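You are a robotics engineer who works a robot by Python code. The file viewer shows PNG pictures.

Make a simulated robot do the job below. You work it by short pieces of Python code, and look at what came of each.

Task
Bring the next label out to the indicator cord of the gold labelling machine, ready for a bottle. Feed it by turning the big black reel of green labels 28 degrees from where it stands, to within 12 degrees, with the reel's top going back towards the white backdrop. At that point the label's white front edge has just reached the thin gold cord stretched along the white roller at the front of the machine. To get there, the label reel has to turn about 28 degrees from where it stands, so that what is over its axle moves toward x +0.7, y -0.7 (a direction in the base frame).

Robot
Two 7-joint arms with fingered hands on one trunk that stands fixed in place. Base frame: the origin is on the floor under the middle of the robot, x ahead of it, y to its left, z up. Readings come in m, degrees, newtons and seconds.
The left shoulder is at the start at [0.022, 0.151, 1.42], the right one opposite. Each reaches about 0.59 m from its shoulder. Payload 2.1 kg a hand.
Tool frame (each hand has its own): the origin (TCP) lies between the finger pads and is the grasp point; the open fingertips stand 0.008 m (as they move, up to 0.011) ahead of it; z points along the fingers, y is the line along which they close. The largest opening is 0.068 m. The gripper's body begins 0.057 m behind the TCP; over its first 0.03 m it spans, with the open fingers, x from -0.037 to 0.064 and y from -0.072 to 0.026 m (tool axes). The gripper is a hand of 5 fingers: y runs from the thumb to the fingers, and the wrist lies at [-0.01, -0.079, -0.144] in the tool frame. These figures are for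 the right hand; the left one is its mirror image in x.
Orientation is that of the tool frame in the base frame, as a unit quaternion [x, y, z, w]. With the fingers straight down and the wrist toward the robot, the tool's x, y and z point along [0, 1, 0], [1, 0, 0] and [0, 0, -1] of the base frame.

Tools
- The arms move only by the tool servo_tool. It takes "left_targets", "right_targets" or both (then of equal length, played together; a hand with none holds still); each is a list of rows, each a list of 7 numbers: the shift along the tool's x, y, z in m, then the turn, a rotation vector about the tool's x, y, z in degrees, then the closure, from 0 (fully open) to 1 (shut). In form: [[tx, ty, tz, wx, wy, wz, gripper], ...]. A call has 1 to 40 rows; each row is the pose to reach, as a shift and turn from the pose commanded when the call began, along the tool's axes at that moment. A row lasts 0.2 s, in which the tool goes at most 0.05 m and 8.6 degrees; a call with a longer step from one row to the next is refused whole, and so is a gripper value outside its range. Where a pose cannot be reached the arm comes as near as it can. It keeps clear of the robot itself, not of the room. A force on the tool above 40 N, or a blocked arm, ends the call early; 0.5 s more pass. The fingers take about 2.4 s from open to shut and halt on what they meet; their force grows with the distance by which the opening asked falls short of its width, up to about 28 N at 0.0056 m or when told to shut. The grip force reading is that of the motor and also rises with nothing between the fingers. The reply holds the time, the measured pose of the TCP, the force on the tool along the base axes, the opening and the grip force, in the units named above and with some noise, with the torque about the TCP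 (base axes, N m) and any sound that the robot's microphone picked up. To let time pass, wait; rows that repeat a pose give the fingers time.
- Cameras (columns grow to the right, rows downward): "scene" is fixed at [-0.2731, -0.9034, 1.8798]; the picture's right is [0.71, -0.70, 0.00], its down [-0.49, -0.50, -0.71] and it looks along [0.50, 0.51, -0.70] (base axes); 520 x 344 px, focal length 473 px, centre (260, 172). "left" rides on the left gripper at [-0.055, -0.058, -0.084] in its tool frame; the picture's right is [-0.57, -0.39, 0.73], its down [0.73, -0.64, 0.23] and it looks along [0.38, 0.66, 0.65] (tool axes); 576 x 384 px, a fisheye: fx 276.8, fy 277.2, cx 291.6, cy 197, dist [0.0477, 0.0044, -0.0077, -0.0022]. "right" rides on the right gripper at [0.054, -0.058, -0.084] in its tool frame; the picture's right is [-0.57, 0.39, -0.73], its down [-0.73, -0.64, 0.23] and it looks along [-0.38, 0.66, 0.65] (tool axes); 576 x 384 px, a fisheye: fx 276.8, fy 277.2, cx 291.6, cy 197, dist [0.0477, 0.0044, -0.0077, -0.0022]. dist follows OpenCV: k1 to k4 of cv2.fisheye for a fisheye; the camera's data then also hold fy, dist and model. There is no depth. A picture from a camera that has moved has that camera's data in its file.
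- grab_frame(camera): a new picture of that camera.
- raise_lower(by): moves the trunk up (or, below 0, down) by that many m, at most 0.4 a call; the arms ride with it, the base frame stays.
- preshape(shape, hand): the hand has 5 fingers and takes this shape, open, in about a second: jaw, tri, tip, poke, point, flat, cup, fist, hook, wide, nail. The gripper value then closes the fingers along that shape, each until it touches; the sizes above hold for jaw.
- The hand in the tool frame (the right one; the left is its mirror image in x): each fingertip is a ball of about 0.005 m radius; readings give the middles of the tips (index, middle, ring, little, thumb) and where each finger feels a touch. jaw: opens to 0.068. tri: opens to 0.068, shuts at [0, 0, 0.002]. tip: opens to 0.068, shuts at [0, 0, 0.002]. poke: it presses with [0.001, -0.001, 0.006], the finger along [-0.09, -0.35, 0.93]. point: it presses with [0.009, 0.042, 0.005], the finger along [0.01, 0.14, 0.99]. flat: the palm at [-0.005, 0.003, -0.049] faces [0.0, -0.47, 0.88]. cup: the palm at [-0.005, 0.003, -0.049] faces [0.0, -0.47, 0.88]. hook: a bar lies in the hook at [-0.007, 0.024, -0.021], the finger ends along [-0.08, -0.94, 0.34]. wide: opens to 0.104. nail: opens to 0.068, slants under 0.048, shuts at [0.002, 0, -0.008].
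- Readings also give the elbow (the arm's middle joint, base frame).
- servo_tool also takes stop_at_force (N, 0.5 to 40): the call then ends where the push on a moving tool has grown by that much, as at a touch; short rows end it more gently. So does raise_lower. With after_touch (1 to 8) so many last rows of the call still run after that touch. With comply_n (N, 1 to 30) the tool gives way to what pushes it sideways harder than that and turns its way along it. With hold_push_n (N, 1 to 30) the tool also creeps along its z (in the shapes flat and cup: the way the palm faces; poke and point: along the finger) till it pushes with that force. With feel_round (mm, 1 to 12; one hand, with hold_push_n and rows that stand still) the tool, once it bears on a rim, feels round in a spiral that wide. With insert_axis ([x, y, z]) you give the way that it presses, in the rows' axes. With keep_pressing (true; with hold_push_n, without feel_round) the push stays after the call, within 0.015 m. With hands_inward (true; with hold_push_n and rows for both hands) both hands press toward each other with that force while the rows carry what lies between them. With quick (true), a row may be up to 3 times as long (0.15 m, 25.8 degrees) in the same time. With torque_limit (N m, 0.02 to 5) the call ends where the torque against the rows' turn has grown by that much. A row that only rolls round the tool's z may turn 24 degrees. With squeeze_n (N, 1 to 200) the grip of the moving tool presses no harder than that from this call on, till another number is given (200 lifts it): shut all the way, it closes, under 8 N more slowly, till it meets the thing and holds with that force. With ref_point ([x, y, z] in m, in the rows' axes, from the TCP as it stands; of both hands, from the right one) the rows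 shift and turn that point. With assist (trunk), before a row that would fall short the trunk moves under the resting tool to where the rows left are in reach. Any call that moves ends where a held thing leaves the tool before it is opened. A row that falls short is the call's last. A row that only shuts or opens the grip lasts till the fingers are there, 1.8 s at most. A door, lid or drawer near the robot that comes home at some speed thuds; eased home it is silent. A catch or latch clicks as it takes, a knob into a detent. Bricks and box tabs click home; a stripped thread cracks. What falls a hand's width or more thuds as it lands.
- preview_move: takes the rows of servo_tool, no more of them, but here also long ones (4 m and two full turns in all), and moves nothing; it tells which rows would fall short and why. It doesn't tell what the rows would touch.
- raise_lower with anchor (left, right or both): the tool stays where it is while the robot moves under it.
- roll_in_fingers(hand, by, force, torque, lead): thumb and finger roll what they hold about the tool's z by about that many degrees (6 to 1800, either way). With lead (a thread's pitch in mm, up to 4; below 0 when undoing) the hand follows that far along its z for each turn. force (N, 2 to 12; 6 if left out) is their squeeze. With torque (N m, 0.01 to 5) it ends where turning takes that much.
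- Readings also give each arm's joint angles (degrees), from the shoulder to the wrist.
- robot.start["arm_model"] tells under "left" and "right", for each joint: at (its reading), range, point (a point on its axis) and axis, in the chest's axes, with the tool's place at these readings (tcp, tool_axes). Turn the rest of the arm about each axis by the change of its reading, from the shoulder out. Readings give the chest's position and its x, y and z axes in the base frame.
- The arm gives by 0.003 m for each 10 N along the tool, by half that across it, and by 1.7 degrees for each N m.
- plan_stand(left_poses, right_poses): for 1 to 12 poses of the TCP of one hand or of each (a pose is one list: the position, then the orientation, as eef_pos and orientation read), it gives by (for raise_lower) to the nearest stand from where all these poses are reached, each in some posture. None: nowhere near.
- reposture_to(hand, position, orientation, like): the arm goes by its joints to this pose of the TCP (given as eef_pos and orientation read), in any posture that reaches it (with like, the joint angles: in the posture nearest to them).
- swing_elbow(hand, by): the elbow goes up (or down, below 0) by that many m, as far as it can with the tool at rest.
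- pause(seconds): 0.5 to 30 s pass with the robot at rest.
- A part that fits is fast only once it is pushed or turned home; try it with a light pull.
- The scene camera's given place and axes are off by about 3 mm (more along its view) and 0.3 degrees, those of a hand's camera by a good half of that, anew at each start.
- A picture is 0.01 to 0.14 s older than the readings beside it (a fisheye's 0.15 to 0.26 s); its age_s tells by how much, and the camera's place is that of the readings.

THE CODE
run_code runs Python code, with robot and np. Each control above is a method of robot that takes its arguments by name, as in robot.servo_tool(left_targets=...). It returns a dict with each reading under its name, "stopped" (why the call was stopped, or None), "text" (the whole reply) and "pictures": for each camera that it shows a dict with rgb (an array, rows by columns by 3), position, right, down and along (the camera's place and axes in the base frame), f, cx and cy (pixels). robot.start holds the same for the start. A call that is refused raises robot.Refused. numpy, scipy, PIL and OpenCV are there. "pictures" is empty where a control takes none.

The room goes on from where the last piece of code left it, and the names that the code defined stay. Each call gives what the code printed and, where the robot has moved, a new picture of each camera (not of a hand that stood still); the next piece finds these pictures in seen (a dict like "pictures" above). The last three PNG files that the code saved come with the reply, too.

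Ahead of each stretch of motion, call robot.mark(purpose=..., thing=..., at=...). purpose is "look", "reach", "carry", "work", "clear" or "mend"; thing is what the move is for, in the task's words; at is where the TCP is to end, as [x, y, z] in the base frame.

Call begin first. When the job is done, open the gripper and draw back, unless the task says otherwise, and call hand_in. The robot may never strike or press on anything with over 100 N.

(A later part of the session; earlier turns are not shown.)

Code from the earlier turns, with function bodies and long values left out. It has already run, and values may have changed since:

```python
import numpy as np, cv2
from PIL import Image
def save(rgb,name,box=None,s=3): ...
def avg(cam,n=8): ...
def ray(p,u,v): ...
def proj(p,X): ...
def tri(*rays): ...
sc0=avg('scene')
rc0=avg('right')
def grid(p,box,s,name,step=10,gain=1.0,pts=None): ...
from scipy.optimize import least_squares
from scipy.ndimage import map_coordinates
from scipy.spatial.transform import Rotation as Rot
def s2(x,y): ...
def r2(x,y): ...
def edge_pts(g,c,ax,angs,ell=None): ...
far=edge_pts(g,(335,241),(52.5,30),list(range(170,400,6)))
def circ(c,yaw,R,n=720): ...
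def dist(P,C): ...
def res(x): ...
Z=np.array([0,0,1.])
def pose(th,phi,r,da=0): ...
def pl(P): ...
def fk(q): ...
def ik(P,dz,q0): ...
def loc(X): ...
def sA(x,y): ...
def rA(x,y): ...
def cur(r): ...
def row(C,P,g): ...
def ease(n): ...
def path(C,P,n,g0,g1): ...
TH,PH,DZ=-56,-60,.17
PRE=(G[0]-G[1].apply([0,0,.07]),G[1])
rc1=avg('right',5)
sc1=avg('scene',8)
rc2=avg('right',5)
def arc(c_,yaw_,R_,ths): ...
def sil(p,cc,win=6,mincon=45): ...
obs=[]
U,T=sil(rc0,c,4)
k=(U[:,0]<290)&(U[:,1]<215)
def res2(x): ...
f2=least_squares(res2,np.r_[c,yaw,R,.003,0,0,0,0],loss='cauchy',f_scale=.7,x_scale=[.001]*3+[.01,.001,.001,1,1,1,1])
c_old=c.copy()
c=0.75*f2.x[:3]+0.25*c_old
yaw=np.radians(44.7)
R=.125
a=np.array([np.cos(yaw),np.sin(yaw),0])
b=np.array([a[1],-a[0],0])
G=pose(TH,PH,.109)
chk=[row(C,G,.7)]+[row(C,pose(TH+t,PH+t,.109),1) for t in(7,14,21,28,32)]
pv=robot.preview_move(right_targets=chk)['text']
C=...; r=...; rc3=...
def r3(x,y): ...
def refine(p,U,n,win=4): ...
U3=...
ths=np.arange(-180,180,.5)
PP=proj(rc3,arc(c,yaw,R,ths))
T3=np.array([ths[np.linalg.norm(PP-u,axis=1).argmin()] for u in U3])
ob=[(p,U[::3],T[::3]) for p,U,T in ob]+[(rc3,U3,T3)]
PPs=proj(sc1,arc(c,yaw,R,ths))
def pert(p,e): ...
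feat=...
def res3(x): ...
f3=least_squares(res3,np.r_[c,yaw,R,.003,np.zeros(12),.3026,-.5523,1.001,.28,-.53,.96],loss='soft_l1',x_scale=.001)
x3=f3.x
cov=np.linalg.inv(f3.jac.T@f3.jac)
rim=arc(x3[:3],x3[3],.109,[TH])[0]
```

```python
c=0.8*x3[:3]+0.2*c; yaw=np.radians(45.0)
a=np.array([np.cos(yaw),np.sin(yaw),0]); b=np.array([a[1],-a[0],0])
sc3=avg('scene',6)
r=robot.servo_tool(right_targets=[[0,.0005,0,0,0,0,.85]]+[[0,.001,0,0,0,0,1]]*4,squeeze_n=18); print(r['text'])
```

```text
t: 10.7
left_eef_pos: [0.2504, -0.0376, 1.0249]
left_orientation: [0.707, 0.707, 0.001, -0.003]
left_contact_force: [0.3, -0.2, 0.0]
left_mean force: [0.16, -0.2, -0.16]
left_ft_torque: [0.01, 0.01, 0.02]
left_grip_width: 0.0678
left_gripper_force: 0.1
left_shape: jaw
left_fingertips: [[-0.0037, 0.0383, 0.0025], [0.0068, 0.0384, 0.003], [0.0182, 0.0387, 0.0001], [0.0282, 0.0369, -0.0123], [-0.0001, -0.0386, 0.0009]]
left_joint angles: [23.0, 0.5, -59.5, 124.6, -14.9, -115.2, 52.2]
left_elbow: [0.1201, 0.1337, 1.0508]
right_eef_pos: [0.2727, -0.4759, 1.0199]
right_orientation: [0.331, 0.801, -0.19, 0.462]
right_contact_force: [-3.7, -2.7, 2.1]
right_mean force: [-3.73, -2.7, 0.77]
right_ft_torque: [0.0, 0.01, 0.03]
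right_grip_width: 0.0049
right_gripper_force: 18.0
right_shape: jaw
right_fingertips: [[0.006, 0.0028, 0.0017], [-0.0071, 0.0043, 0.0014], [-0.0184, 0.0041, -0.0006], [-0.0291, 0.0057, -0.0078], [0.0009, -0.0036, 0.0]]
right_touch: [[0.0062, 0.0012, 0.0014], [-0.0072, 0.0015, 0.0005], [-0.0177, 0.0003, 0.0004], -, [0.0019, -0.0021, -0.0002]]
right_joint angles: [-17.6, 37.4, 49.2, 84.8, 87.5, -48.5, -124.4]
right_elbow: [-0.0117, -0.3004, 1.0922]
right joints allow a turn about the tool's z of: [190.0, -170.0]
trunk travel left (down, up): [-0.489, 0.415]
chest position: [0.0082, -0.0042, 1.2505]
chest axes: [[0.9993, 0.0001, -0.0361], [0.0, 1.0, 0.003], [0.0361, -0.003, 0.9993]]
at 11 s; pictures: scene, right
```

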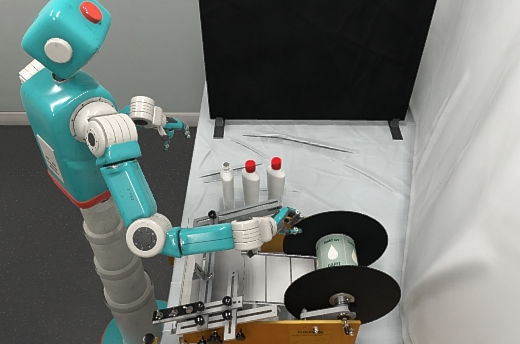

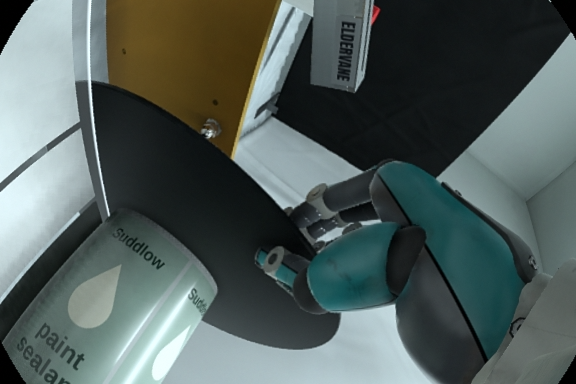

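```python
C=cur(r)
def turned(C,deg,da=0):
    Q=Rot.from_rotvec(a*np.radians(deg)); return c+Q.apply(C[0]-c)+da*a,Q*C[1]
rows=[row(C,turned(C,28*s,-.0007),1) for s in ease(14)]
print(robot.preview_move(right_targets=rows)['text'])
robot.mark(purpose='work',thing='big black reel of green labels',at=list(map(float,turned(C,28)[0])))
r=robot.servo_tool(right_targets=rows,stop_at_force=20); print(r['text']); print(turned(C,28)[0])
sc4=avg('scene',8); rc4=avg('right',4)
grid(sc4,(160,190,410,344),6,'a.png')
```

```text
every row is in reach
right fingertips at the last pose, as now bent (base frame): [[0.298, -0.497, 1.05], [0.306, -0.504, 1.057], [0.313, -0.511, 1.064], [0.317, -0.514, 1.076], [0.296, -0.505, 1.053]]
t: 13.9
left_eef_pos: [0.2505, -0.0377, 1.0249]
left_orientation: [0.707, 0.707, 0.001, -0.003]
left_contact_force: [-1.1, 0.3, -0.6]
left_ft_torque: [0.03, -0.03, -0.01]
left_grip_width: 0.0678
left_gripper_force: 0.0
left_shape: jaw
left_fingertips: [[-0.0037, 0.0383, 0.0025], [0.0068, 0.0384, 0.003], [0.0182, 0.0387, 0.0001], [0.0282, 0.0369, -0.0123], [-0.0001, -0.0386, 0.0009]]
left_joint angles: [23.0, 0.5, -59.6, 124.7, -14.9, -115.2, 52.2]
left_elbow: [0.1181, 0.1296, 1.0475]
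right_eef_pos: [0.299, -0.504, 1.0535]
right_orientation: [0.367, 0.889, -0.104, 0.255]
right_contact_force: [-3.7, -1.8, 0.7]
right_ft_torque: [0.0, -0.01, 0.03]
right_grip_width: 0.0055
right_gripper_force: 18.0
right_shape: jaw
right_fingertips: [[0.0034, 0.0027, 0.0009], [-0.0071, 0.0043, 0.0014], [-0.0182, 0.0041, 0.0013], [-0.0278, 0.0048, -0.0077], [0.0009, -0.0036, 0.0]]
right_touch: [[0.0031, 0.0008, 0.0011], [-0.0067, 0.0012, 0.001], [-0.0184, 0.0009, 0.0007], -, [0.0011, -0.0025, 0.0001]]
right_joint angles: [9.0, 66.5, 22.0, 52.0, 92.7, -68.8, -104.9]
right_elbow: [0.0647, -0.3538, 1.177]
right joints allow a turn about the tool's z of: [240.0, -20.0]
trunk travel left (down, up): [-0.489, 0.415]
chest position: [0.0086, -0.0044, 1.2504]
chest axes: [[0.9993, 0.0001, -0.0365], [0.0, 1.0, 0.0031], [0.0365, -0.0031, 0.9993]]
[ 0.29945279 -0.50265279  1.05417261]
at 14 s; pictures: scene, right, a.png
```

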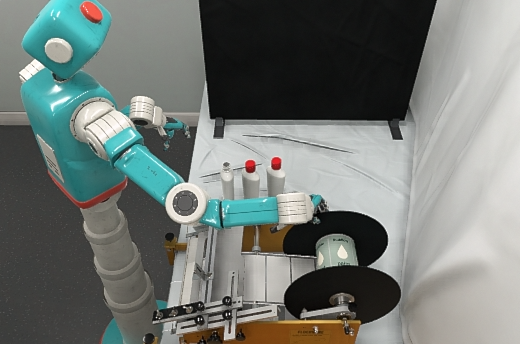

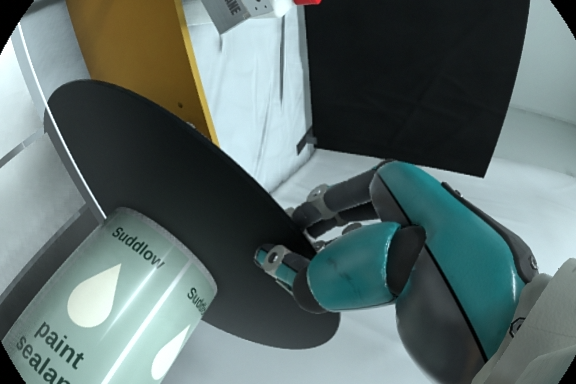

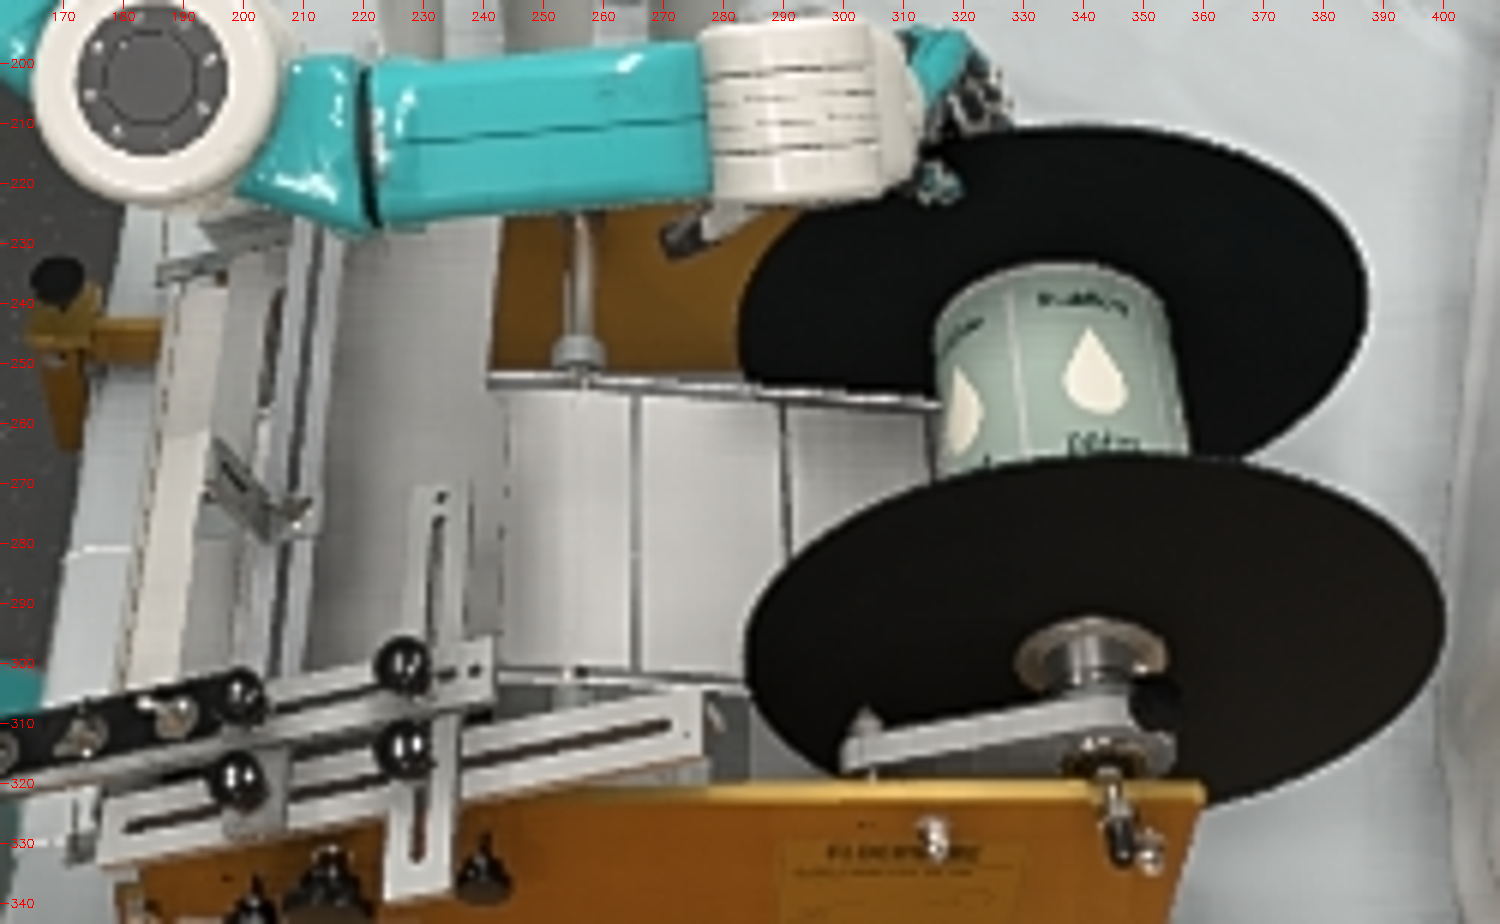

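```python
def unwrap(p,ths,rr=.0458):
    q=pert(p,x3[6:12]);g=p['rgb'].astype(float)[...,0];out=[]
    for da in np.arange(-.075,-.008,.001):
        U=proj(q,arc(x3[:3]+da*a,x3[3],rr,ths)); out.append(map_coordinates(g,[U[:,1],U[:,0]],order=1))
    return np.array(out)
def turn_meas(p):
    ths=np.arange(-60,20,.5);A=unwrap(sc0,ths);ds=np.arange(-10,55,.25)
    s=[np.corrcoef(A.ravel(),unwrap(p,ths+d_).ravel())[0,1] for d_ in ds]; return ds[np.argmax(s)],max(s)
print(turn_meas(sc3),turn_meas(sc4))
ims=[np.array(Image.fromarray(p['rgb']).crop((165,225,215,315)).resize((500,900),Image.BICUBIC)) for p in(sc1,sc4)]
Image.fromarray(np.clip((np.hstack(ims).astype(float)-100)*2,0,255).astype(np.uint8)).save('a.png')
C=cur(r)
OUT=(C[0]-.075*b+.085*Z,C[1])
print(OUT[0],robot.preview_move(right_targets=[row(C,C,.6)]+path(C,OUT,8,.6,0))['text'])
```

```text
(np.float64(0.0), np.float64(0.9953799345607319)) (np.float64(27.75), np.float64(0.8692577685334191))
[ 0.24596699 -0.45096699  1.1385    ] every row is in reach
right fingertips at the last pose, as now bent (base frame): [[0.247, -0.446, 1.136], [0.254, -0.451, 1.142], [0.26, -0.458, 1.148], [0.263, -0.46, 1.161], [0.243, -0.452, 1.138]]
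at 14 s; pictures: scene, a.png
```

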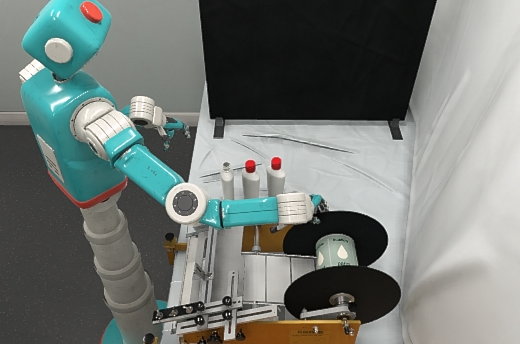

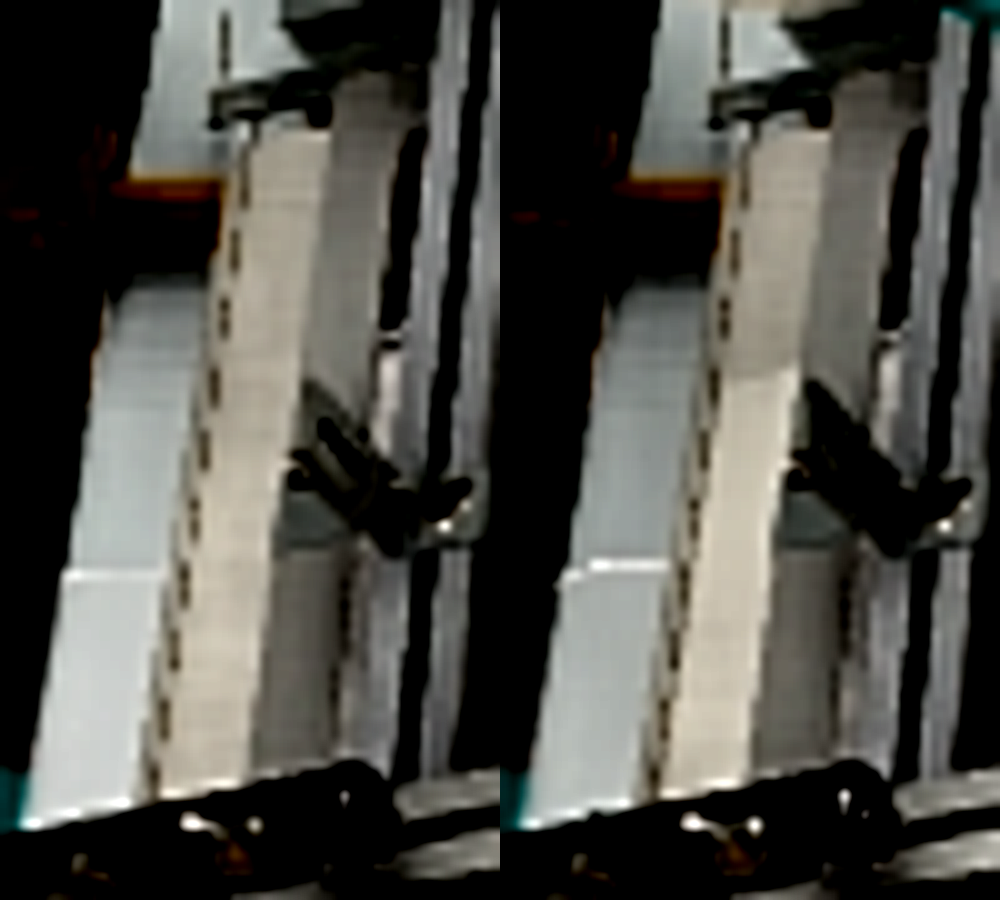

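```python
robot.mark(purpose='clear',thing='big black reel of green labels',at=list(map(float,OUT[0])))
r=robot.servo_tool(right_targets=[[0,0,0,0,0,0,.7]]+path(C,OUT,9,.6,0)); print(r['text'])
sc5=avg('scene',8); print(turn_meas(sc5))
grid(sc5,(140,140,410,344),5,'a.png',step=0)
ims=[np.array(Image.fromarray(p['rgb']).crop((165,225,215,315)).resize((500,900),Image.BICUBIC)) for p in(sc1,sc5)]
Image.fromarray(np.clip((np.hstack(ims).astype(float)-100)*2,0,255).astype(np.uint8)).save('b.png')
```

```text
t: 17.2
left_eef_pos: [0.2521, -0.0374, 1.0247]
left_orientation: [0.707, 0.707, 0.001, -0.003]
left_contact_force: [-0.3, 0.0, -0.4]
left_ft_torque: [-0.03, -0.04, 0.02]
left_grip_width: 0.0678
left_gripper_force: 0.1
left_shape: jaw
left_fingertips: [[-0.0037, 0.0383, 0.0025], [0.0068, 0.0384, 0.003], [0.0182, 0.0387, 0.0001], [0.0282, 0.0369, -0.0123], [-0.0001, -0.0386, 0.0009]]
left_joint angles: [23.0, 0.4, -59.8, 124.7, -15.2, -115.4, 52.2]
left_elbow: [0.1192, 0.1285, 1.0488]
right_eef_pos: [0.2475, -0.4502, 1.1396]
right_orientation: [0.368, 0.888, -0.105, 0.255]
right_contact_force: [0.4, -0.1, 0.3]
right_ft_torque: [0.02, -0.01, 0.0]
right_grip_width: 0.0633
right_gripper_force: 0.1
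right_shape: jaw
right_fingertips: [[0.004, 0.0349, 0.0028], [-0.0071, 0.0379, 0.0015], [-0.0193, 0.0389, -0.0004], [-0.0281, 0.0384, -0.0129], [0.0002, -0.0379, 0.0005]]
right_joint angles: [-20.4, 59.1, 65.0, 93.7, 85.7, -86.6, -77.8]
right_elbow: [0.004, -0.3502, 1.1603]
right joints allow a turn about the tool's z of: [330.0, -130.0]
trunk travel left (down, up): [-0.489, 0.415]
chest position: [0.011, -0.0033, 1.2502]
chest axes: [[0.9993, 0.0001, -0.0374], [0.0, 1.0, 0.0025], [0.0374, -0.0025, 0.9993]]
(np.float64(27.75), np.float64(0.8634525892829789))
at 17 s; pictures: scene, right, a.png, b.png
```

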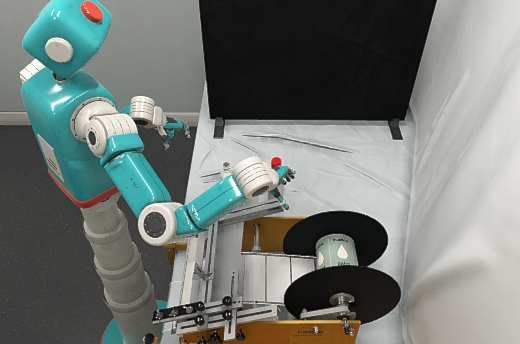

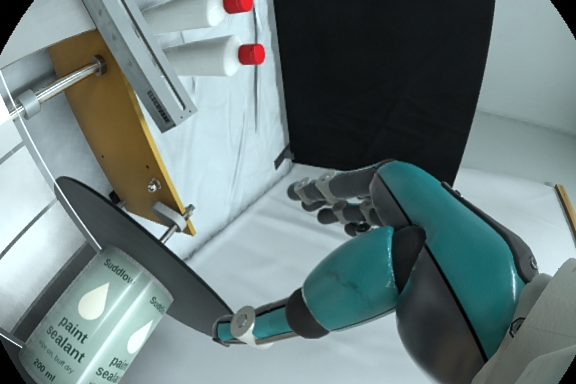

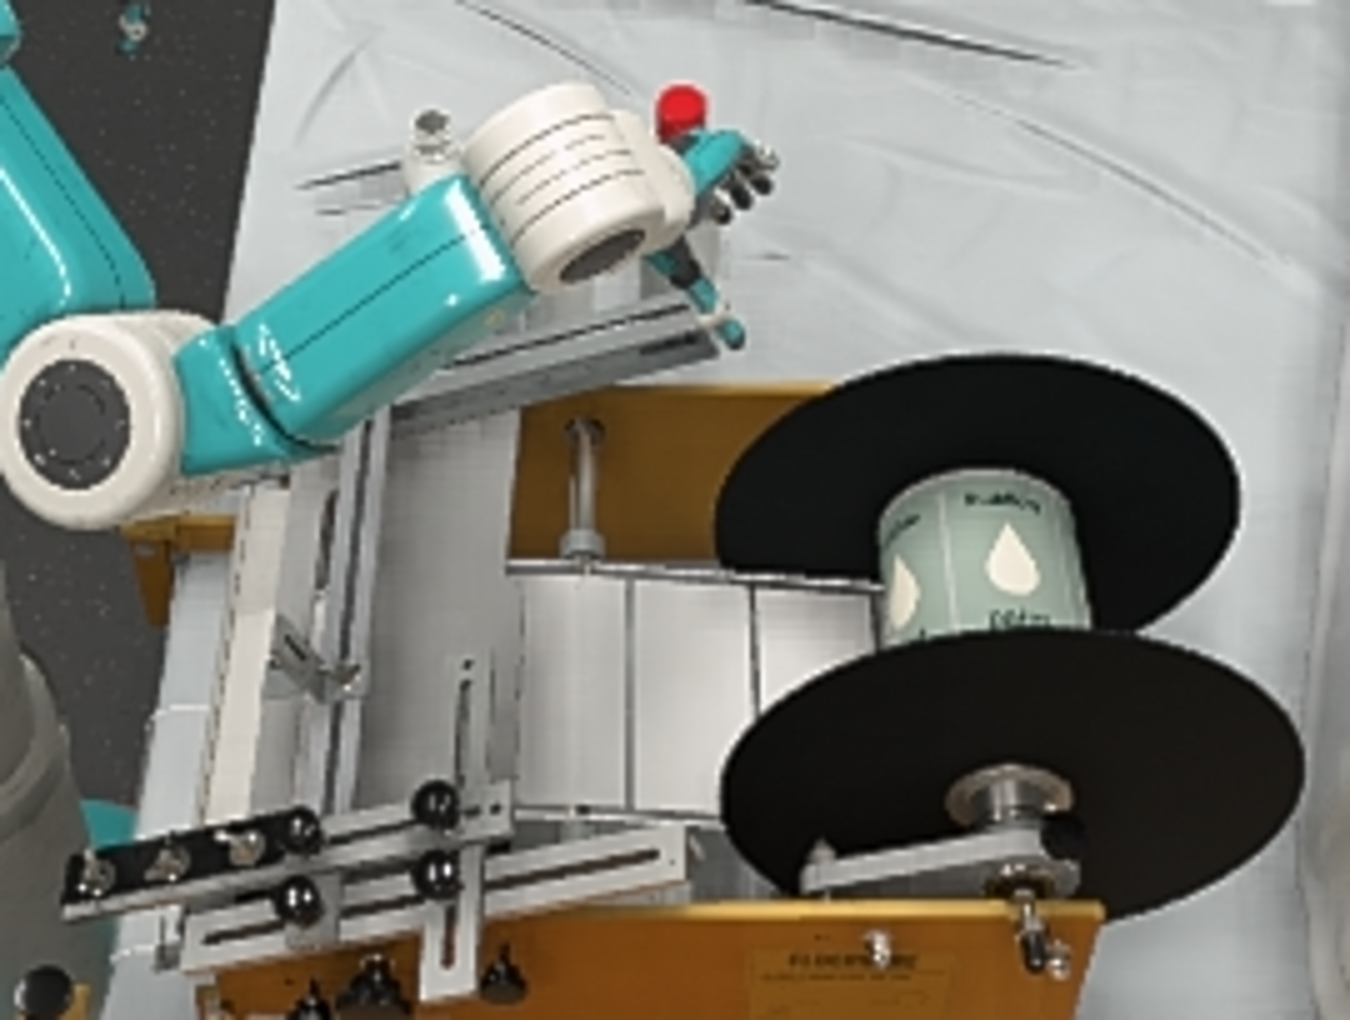

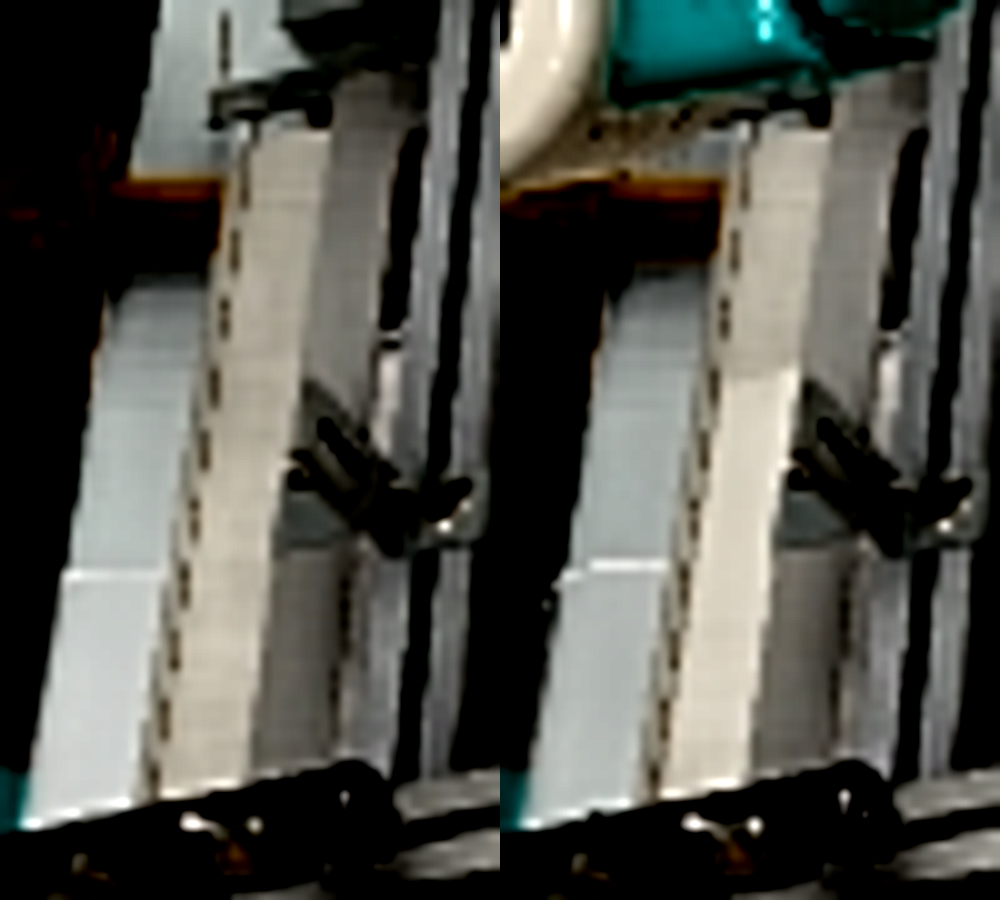

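Request:
hand_in()

```text
Handed in.
```

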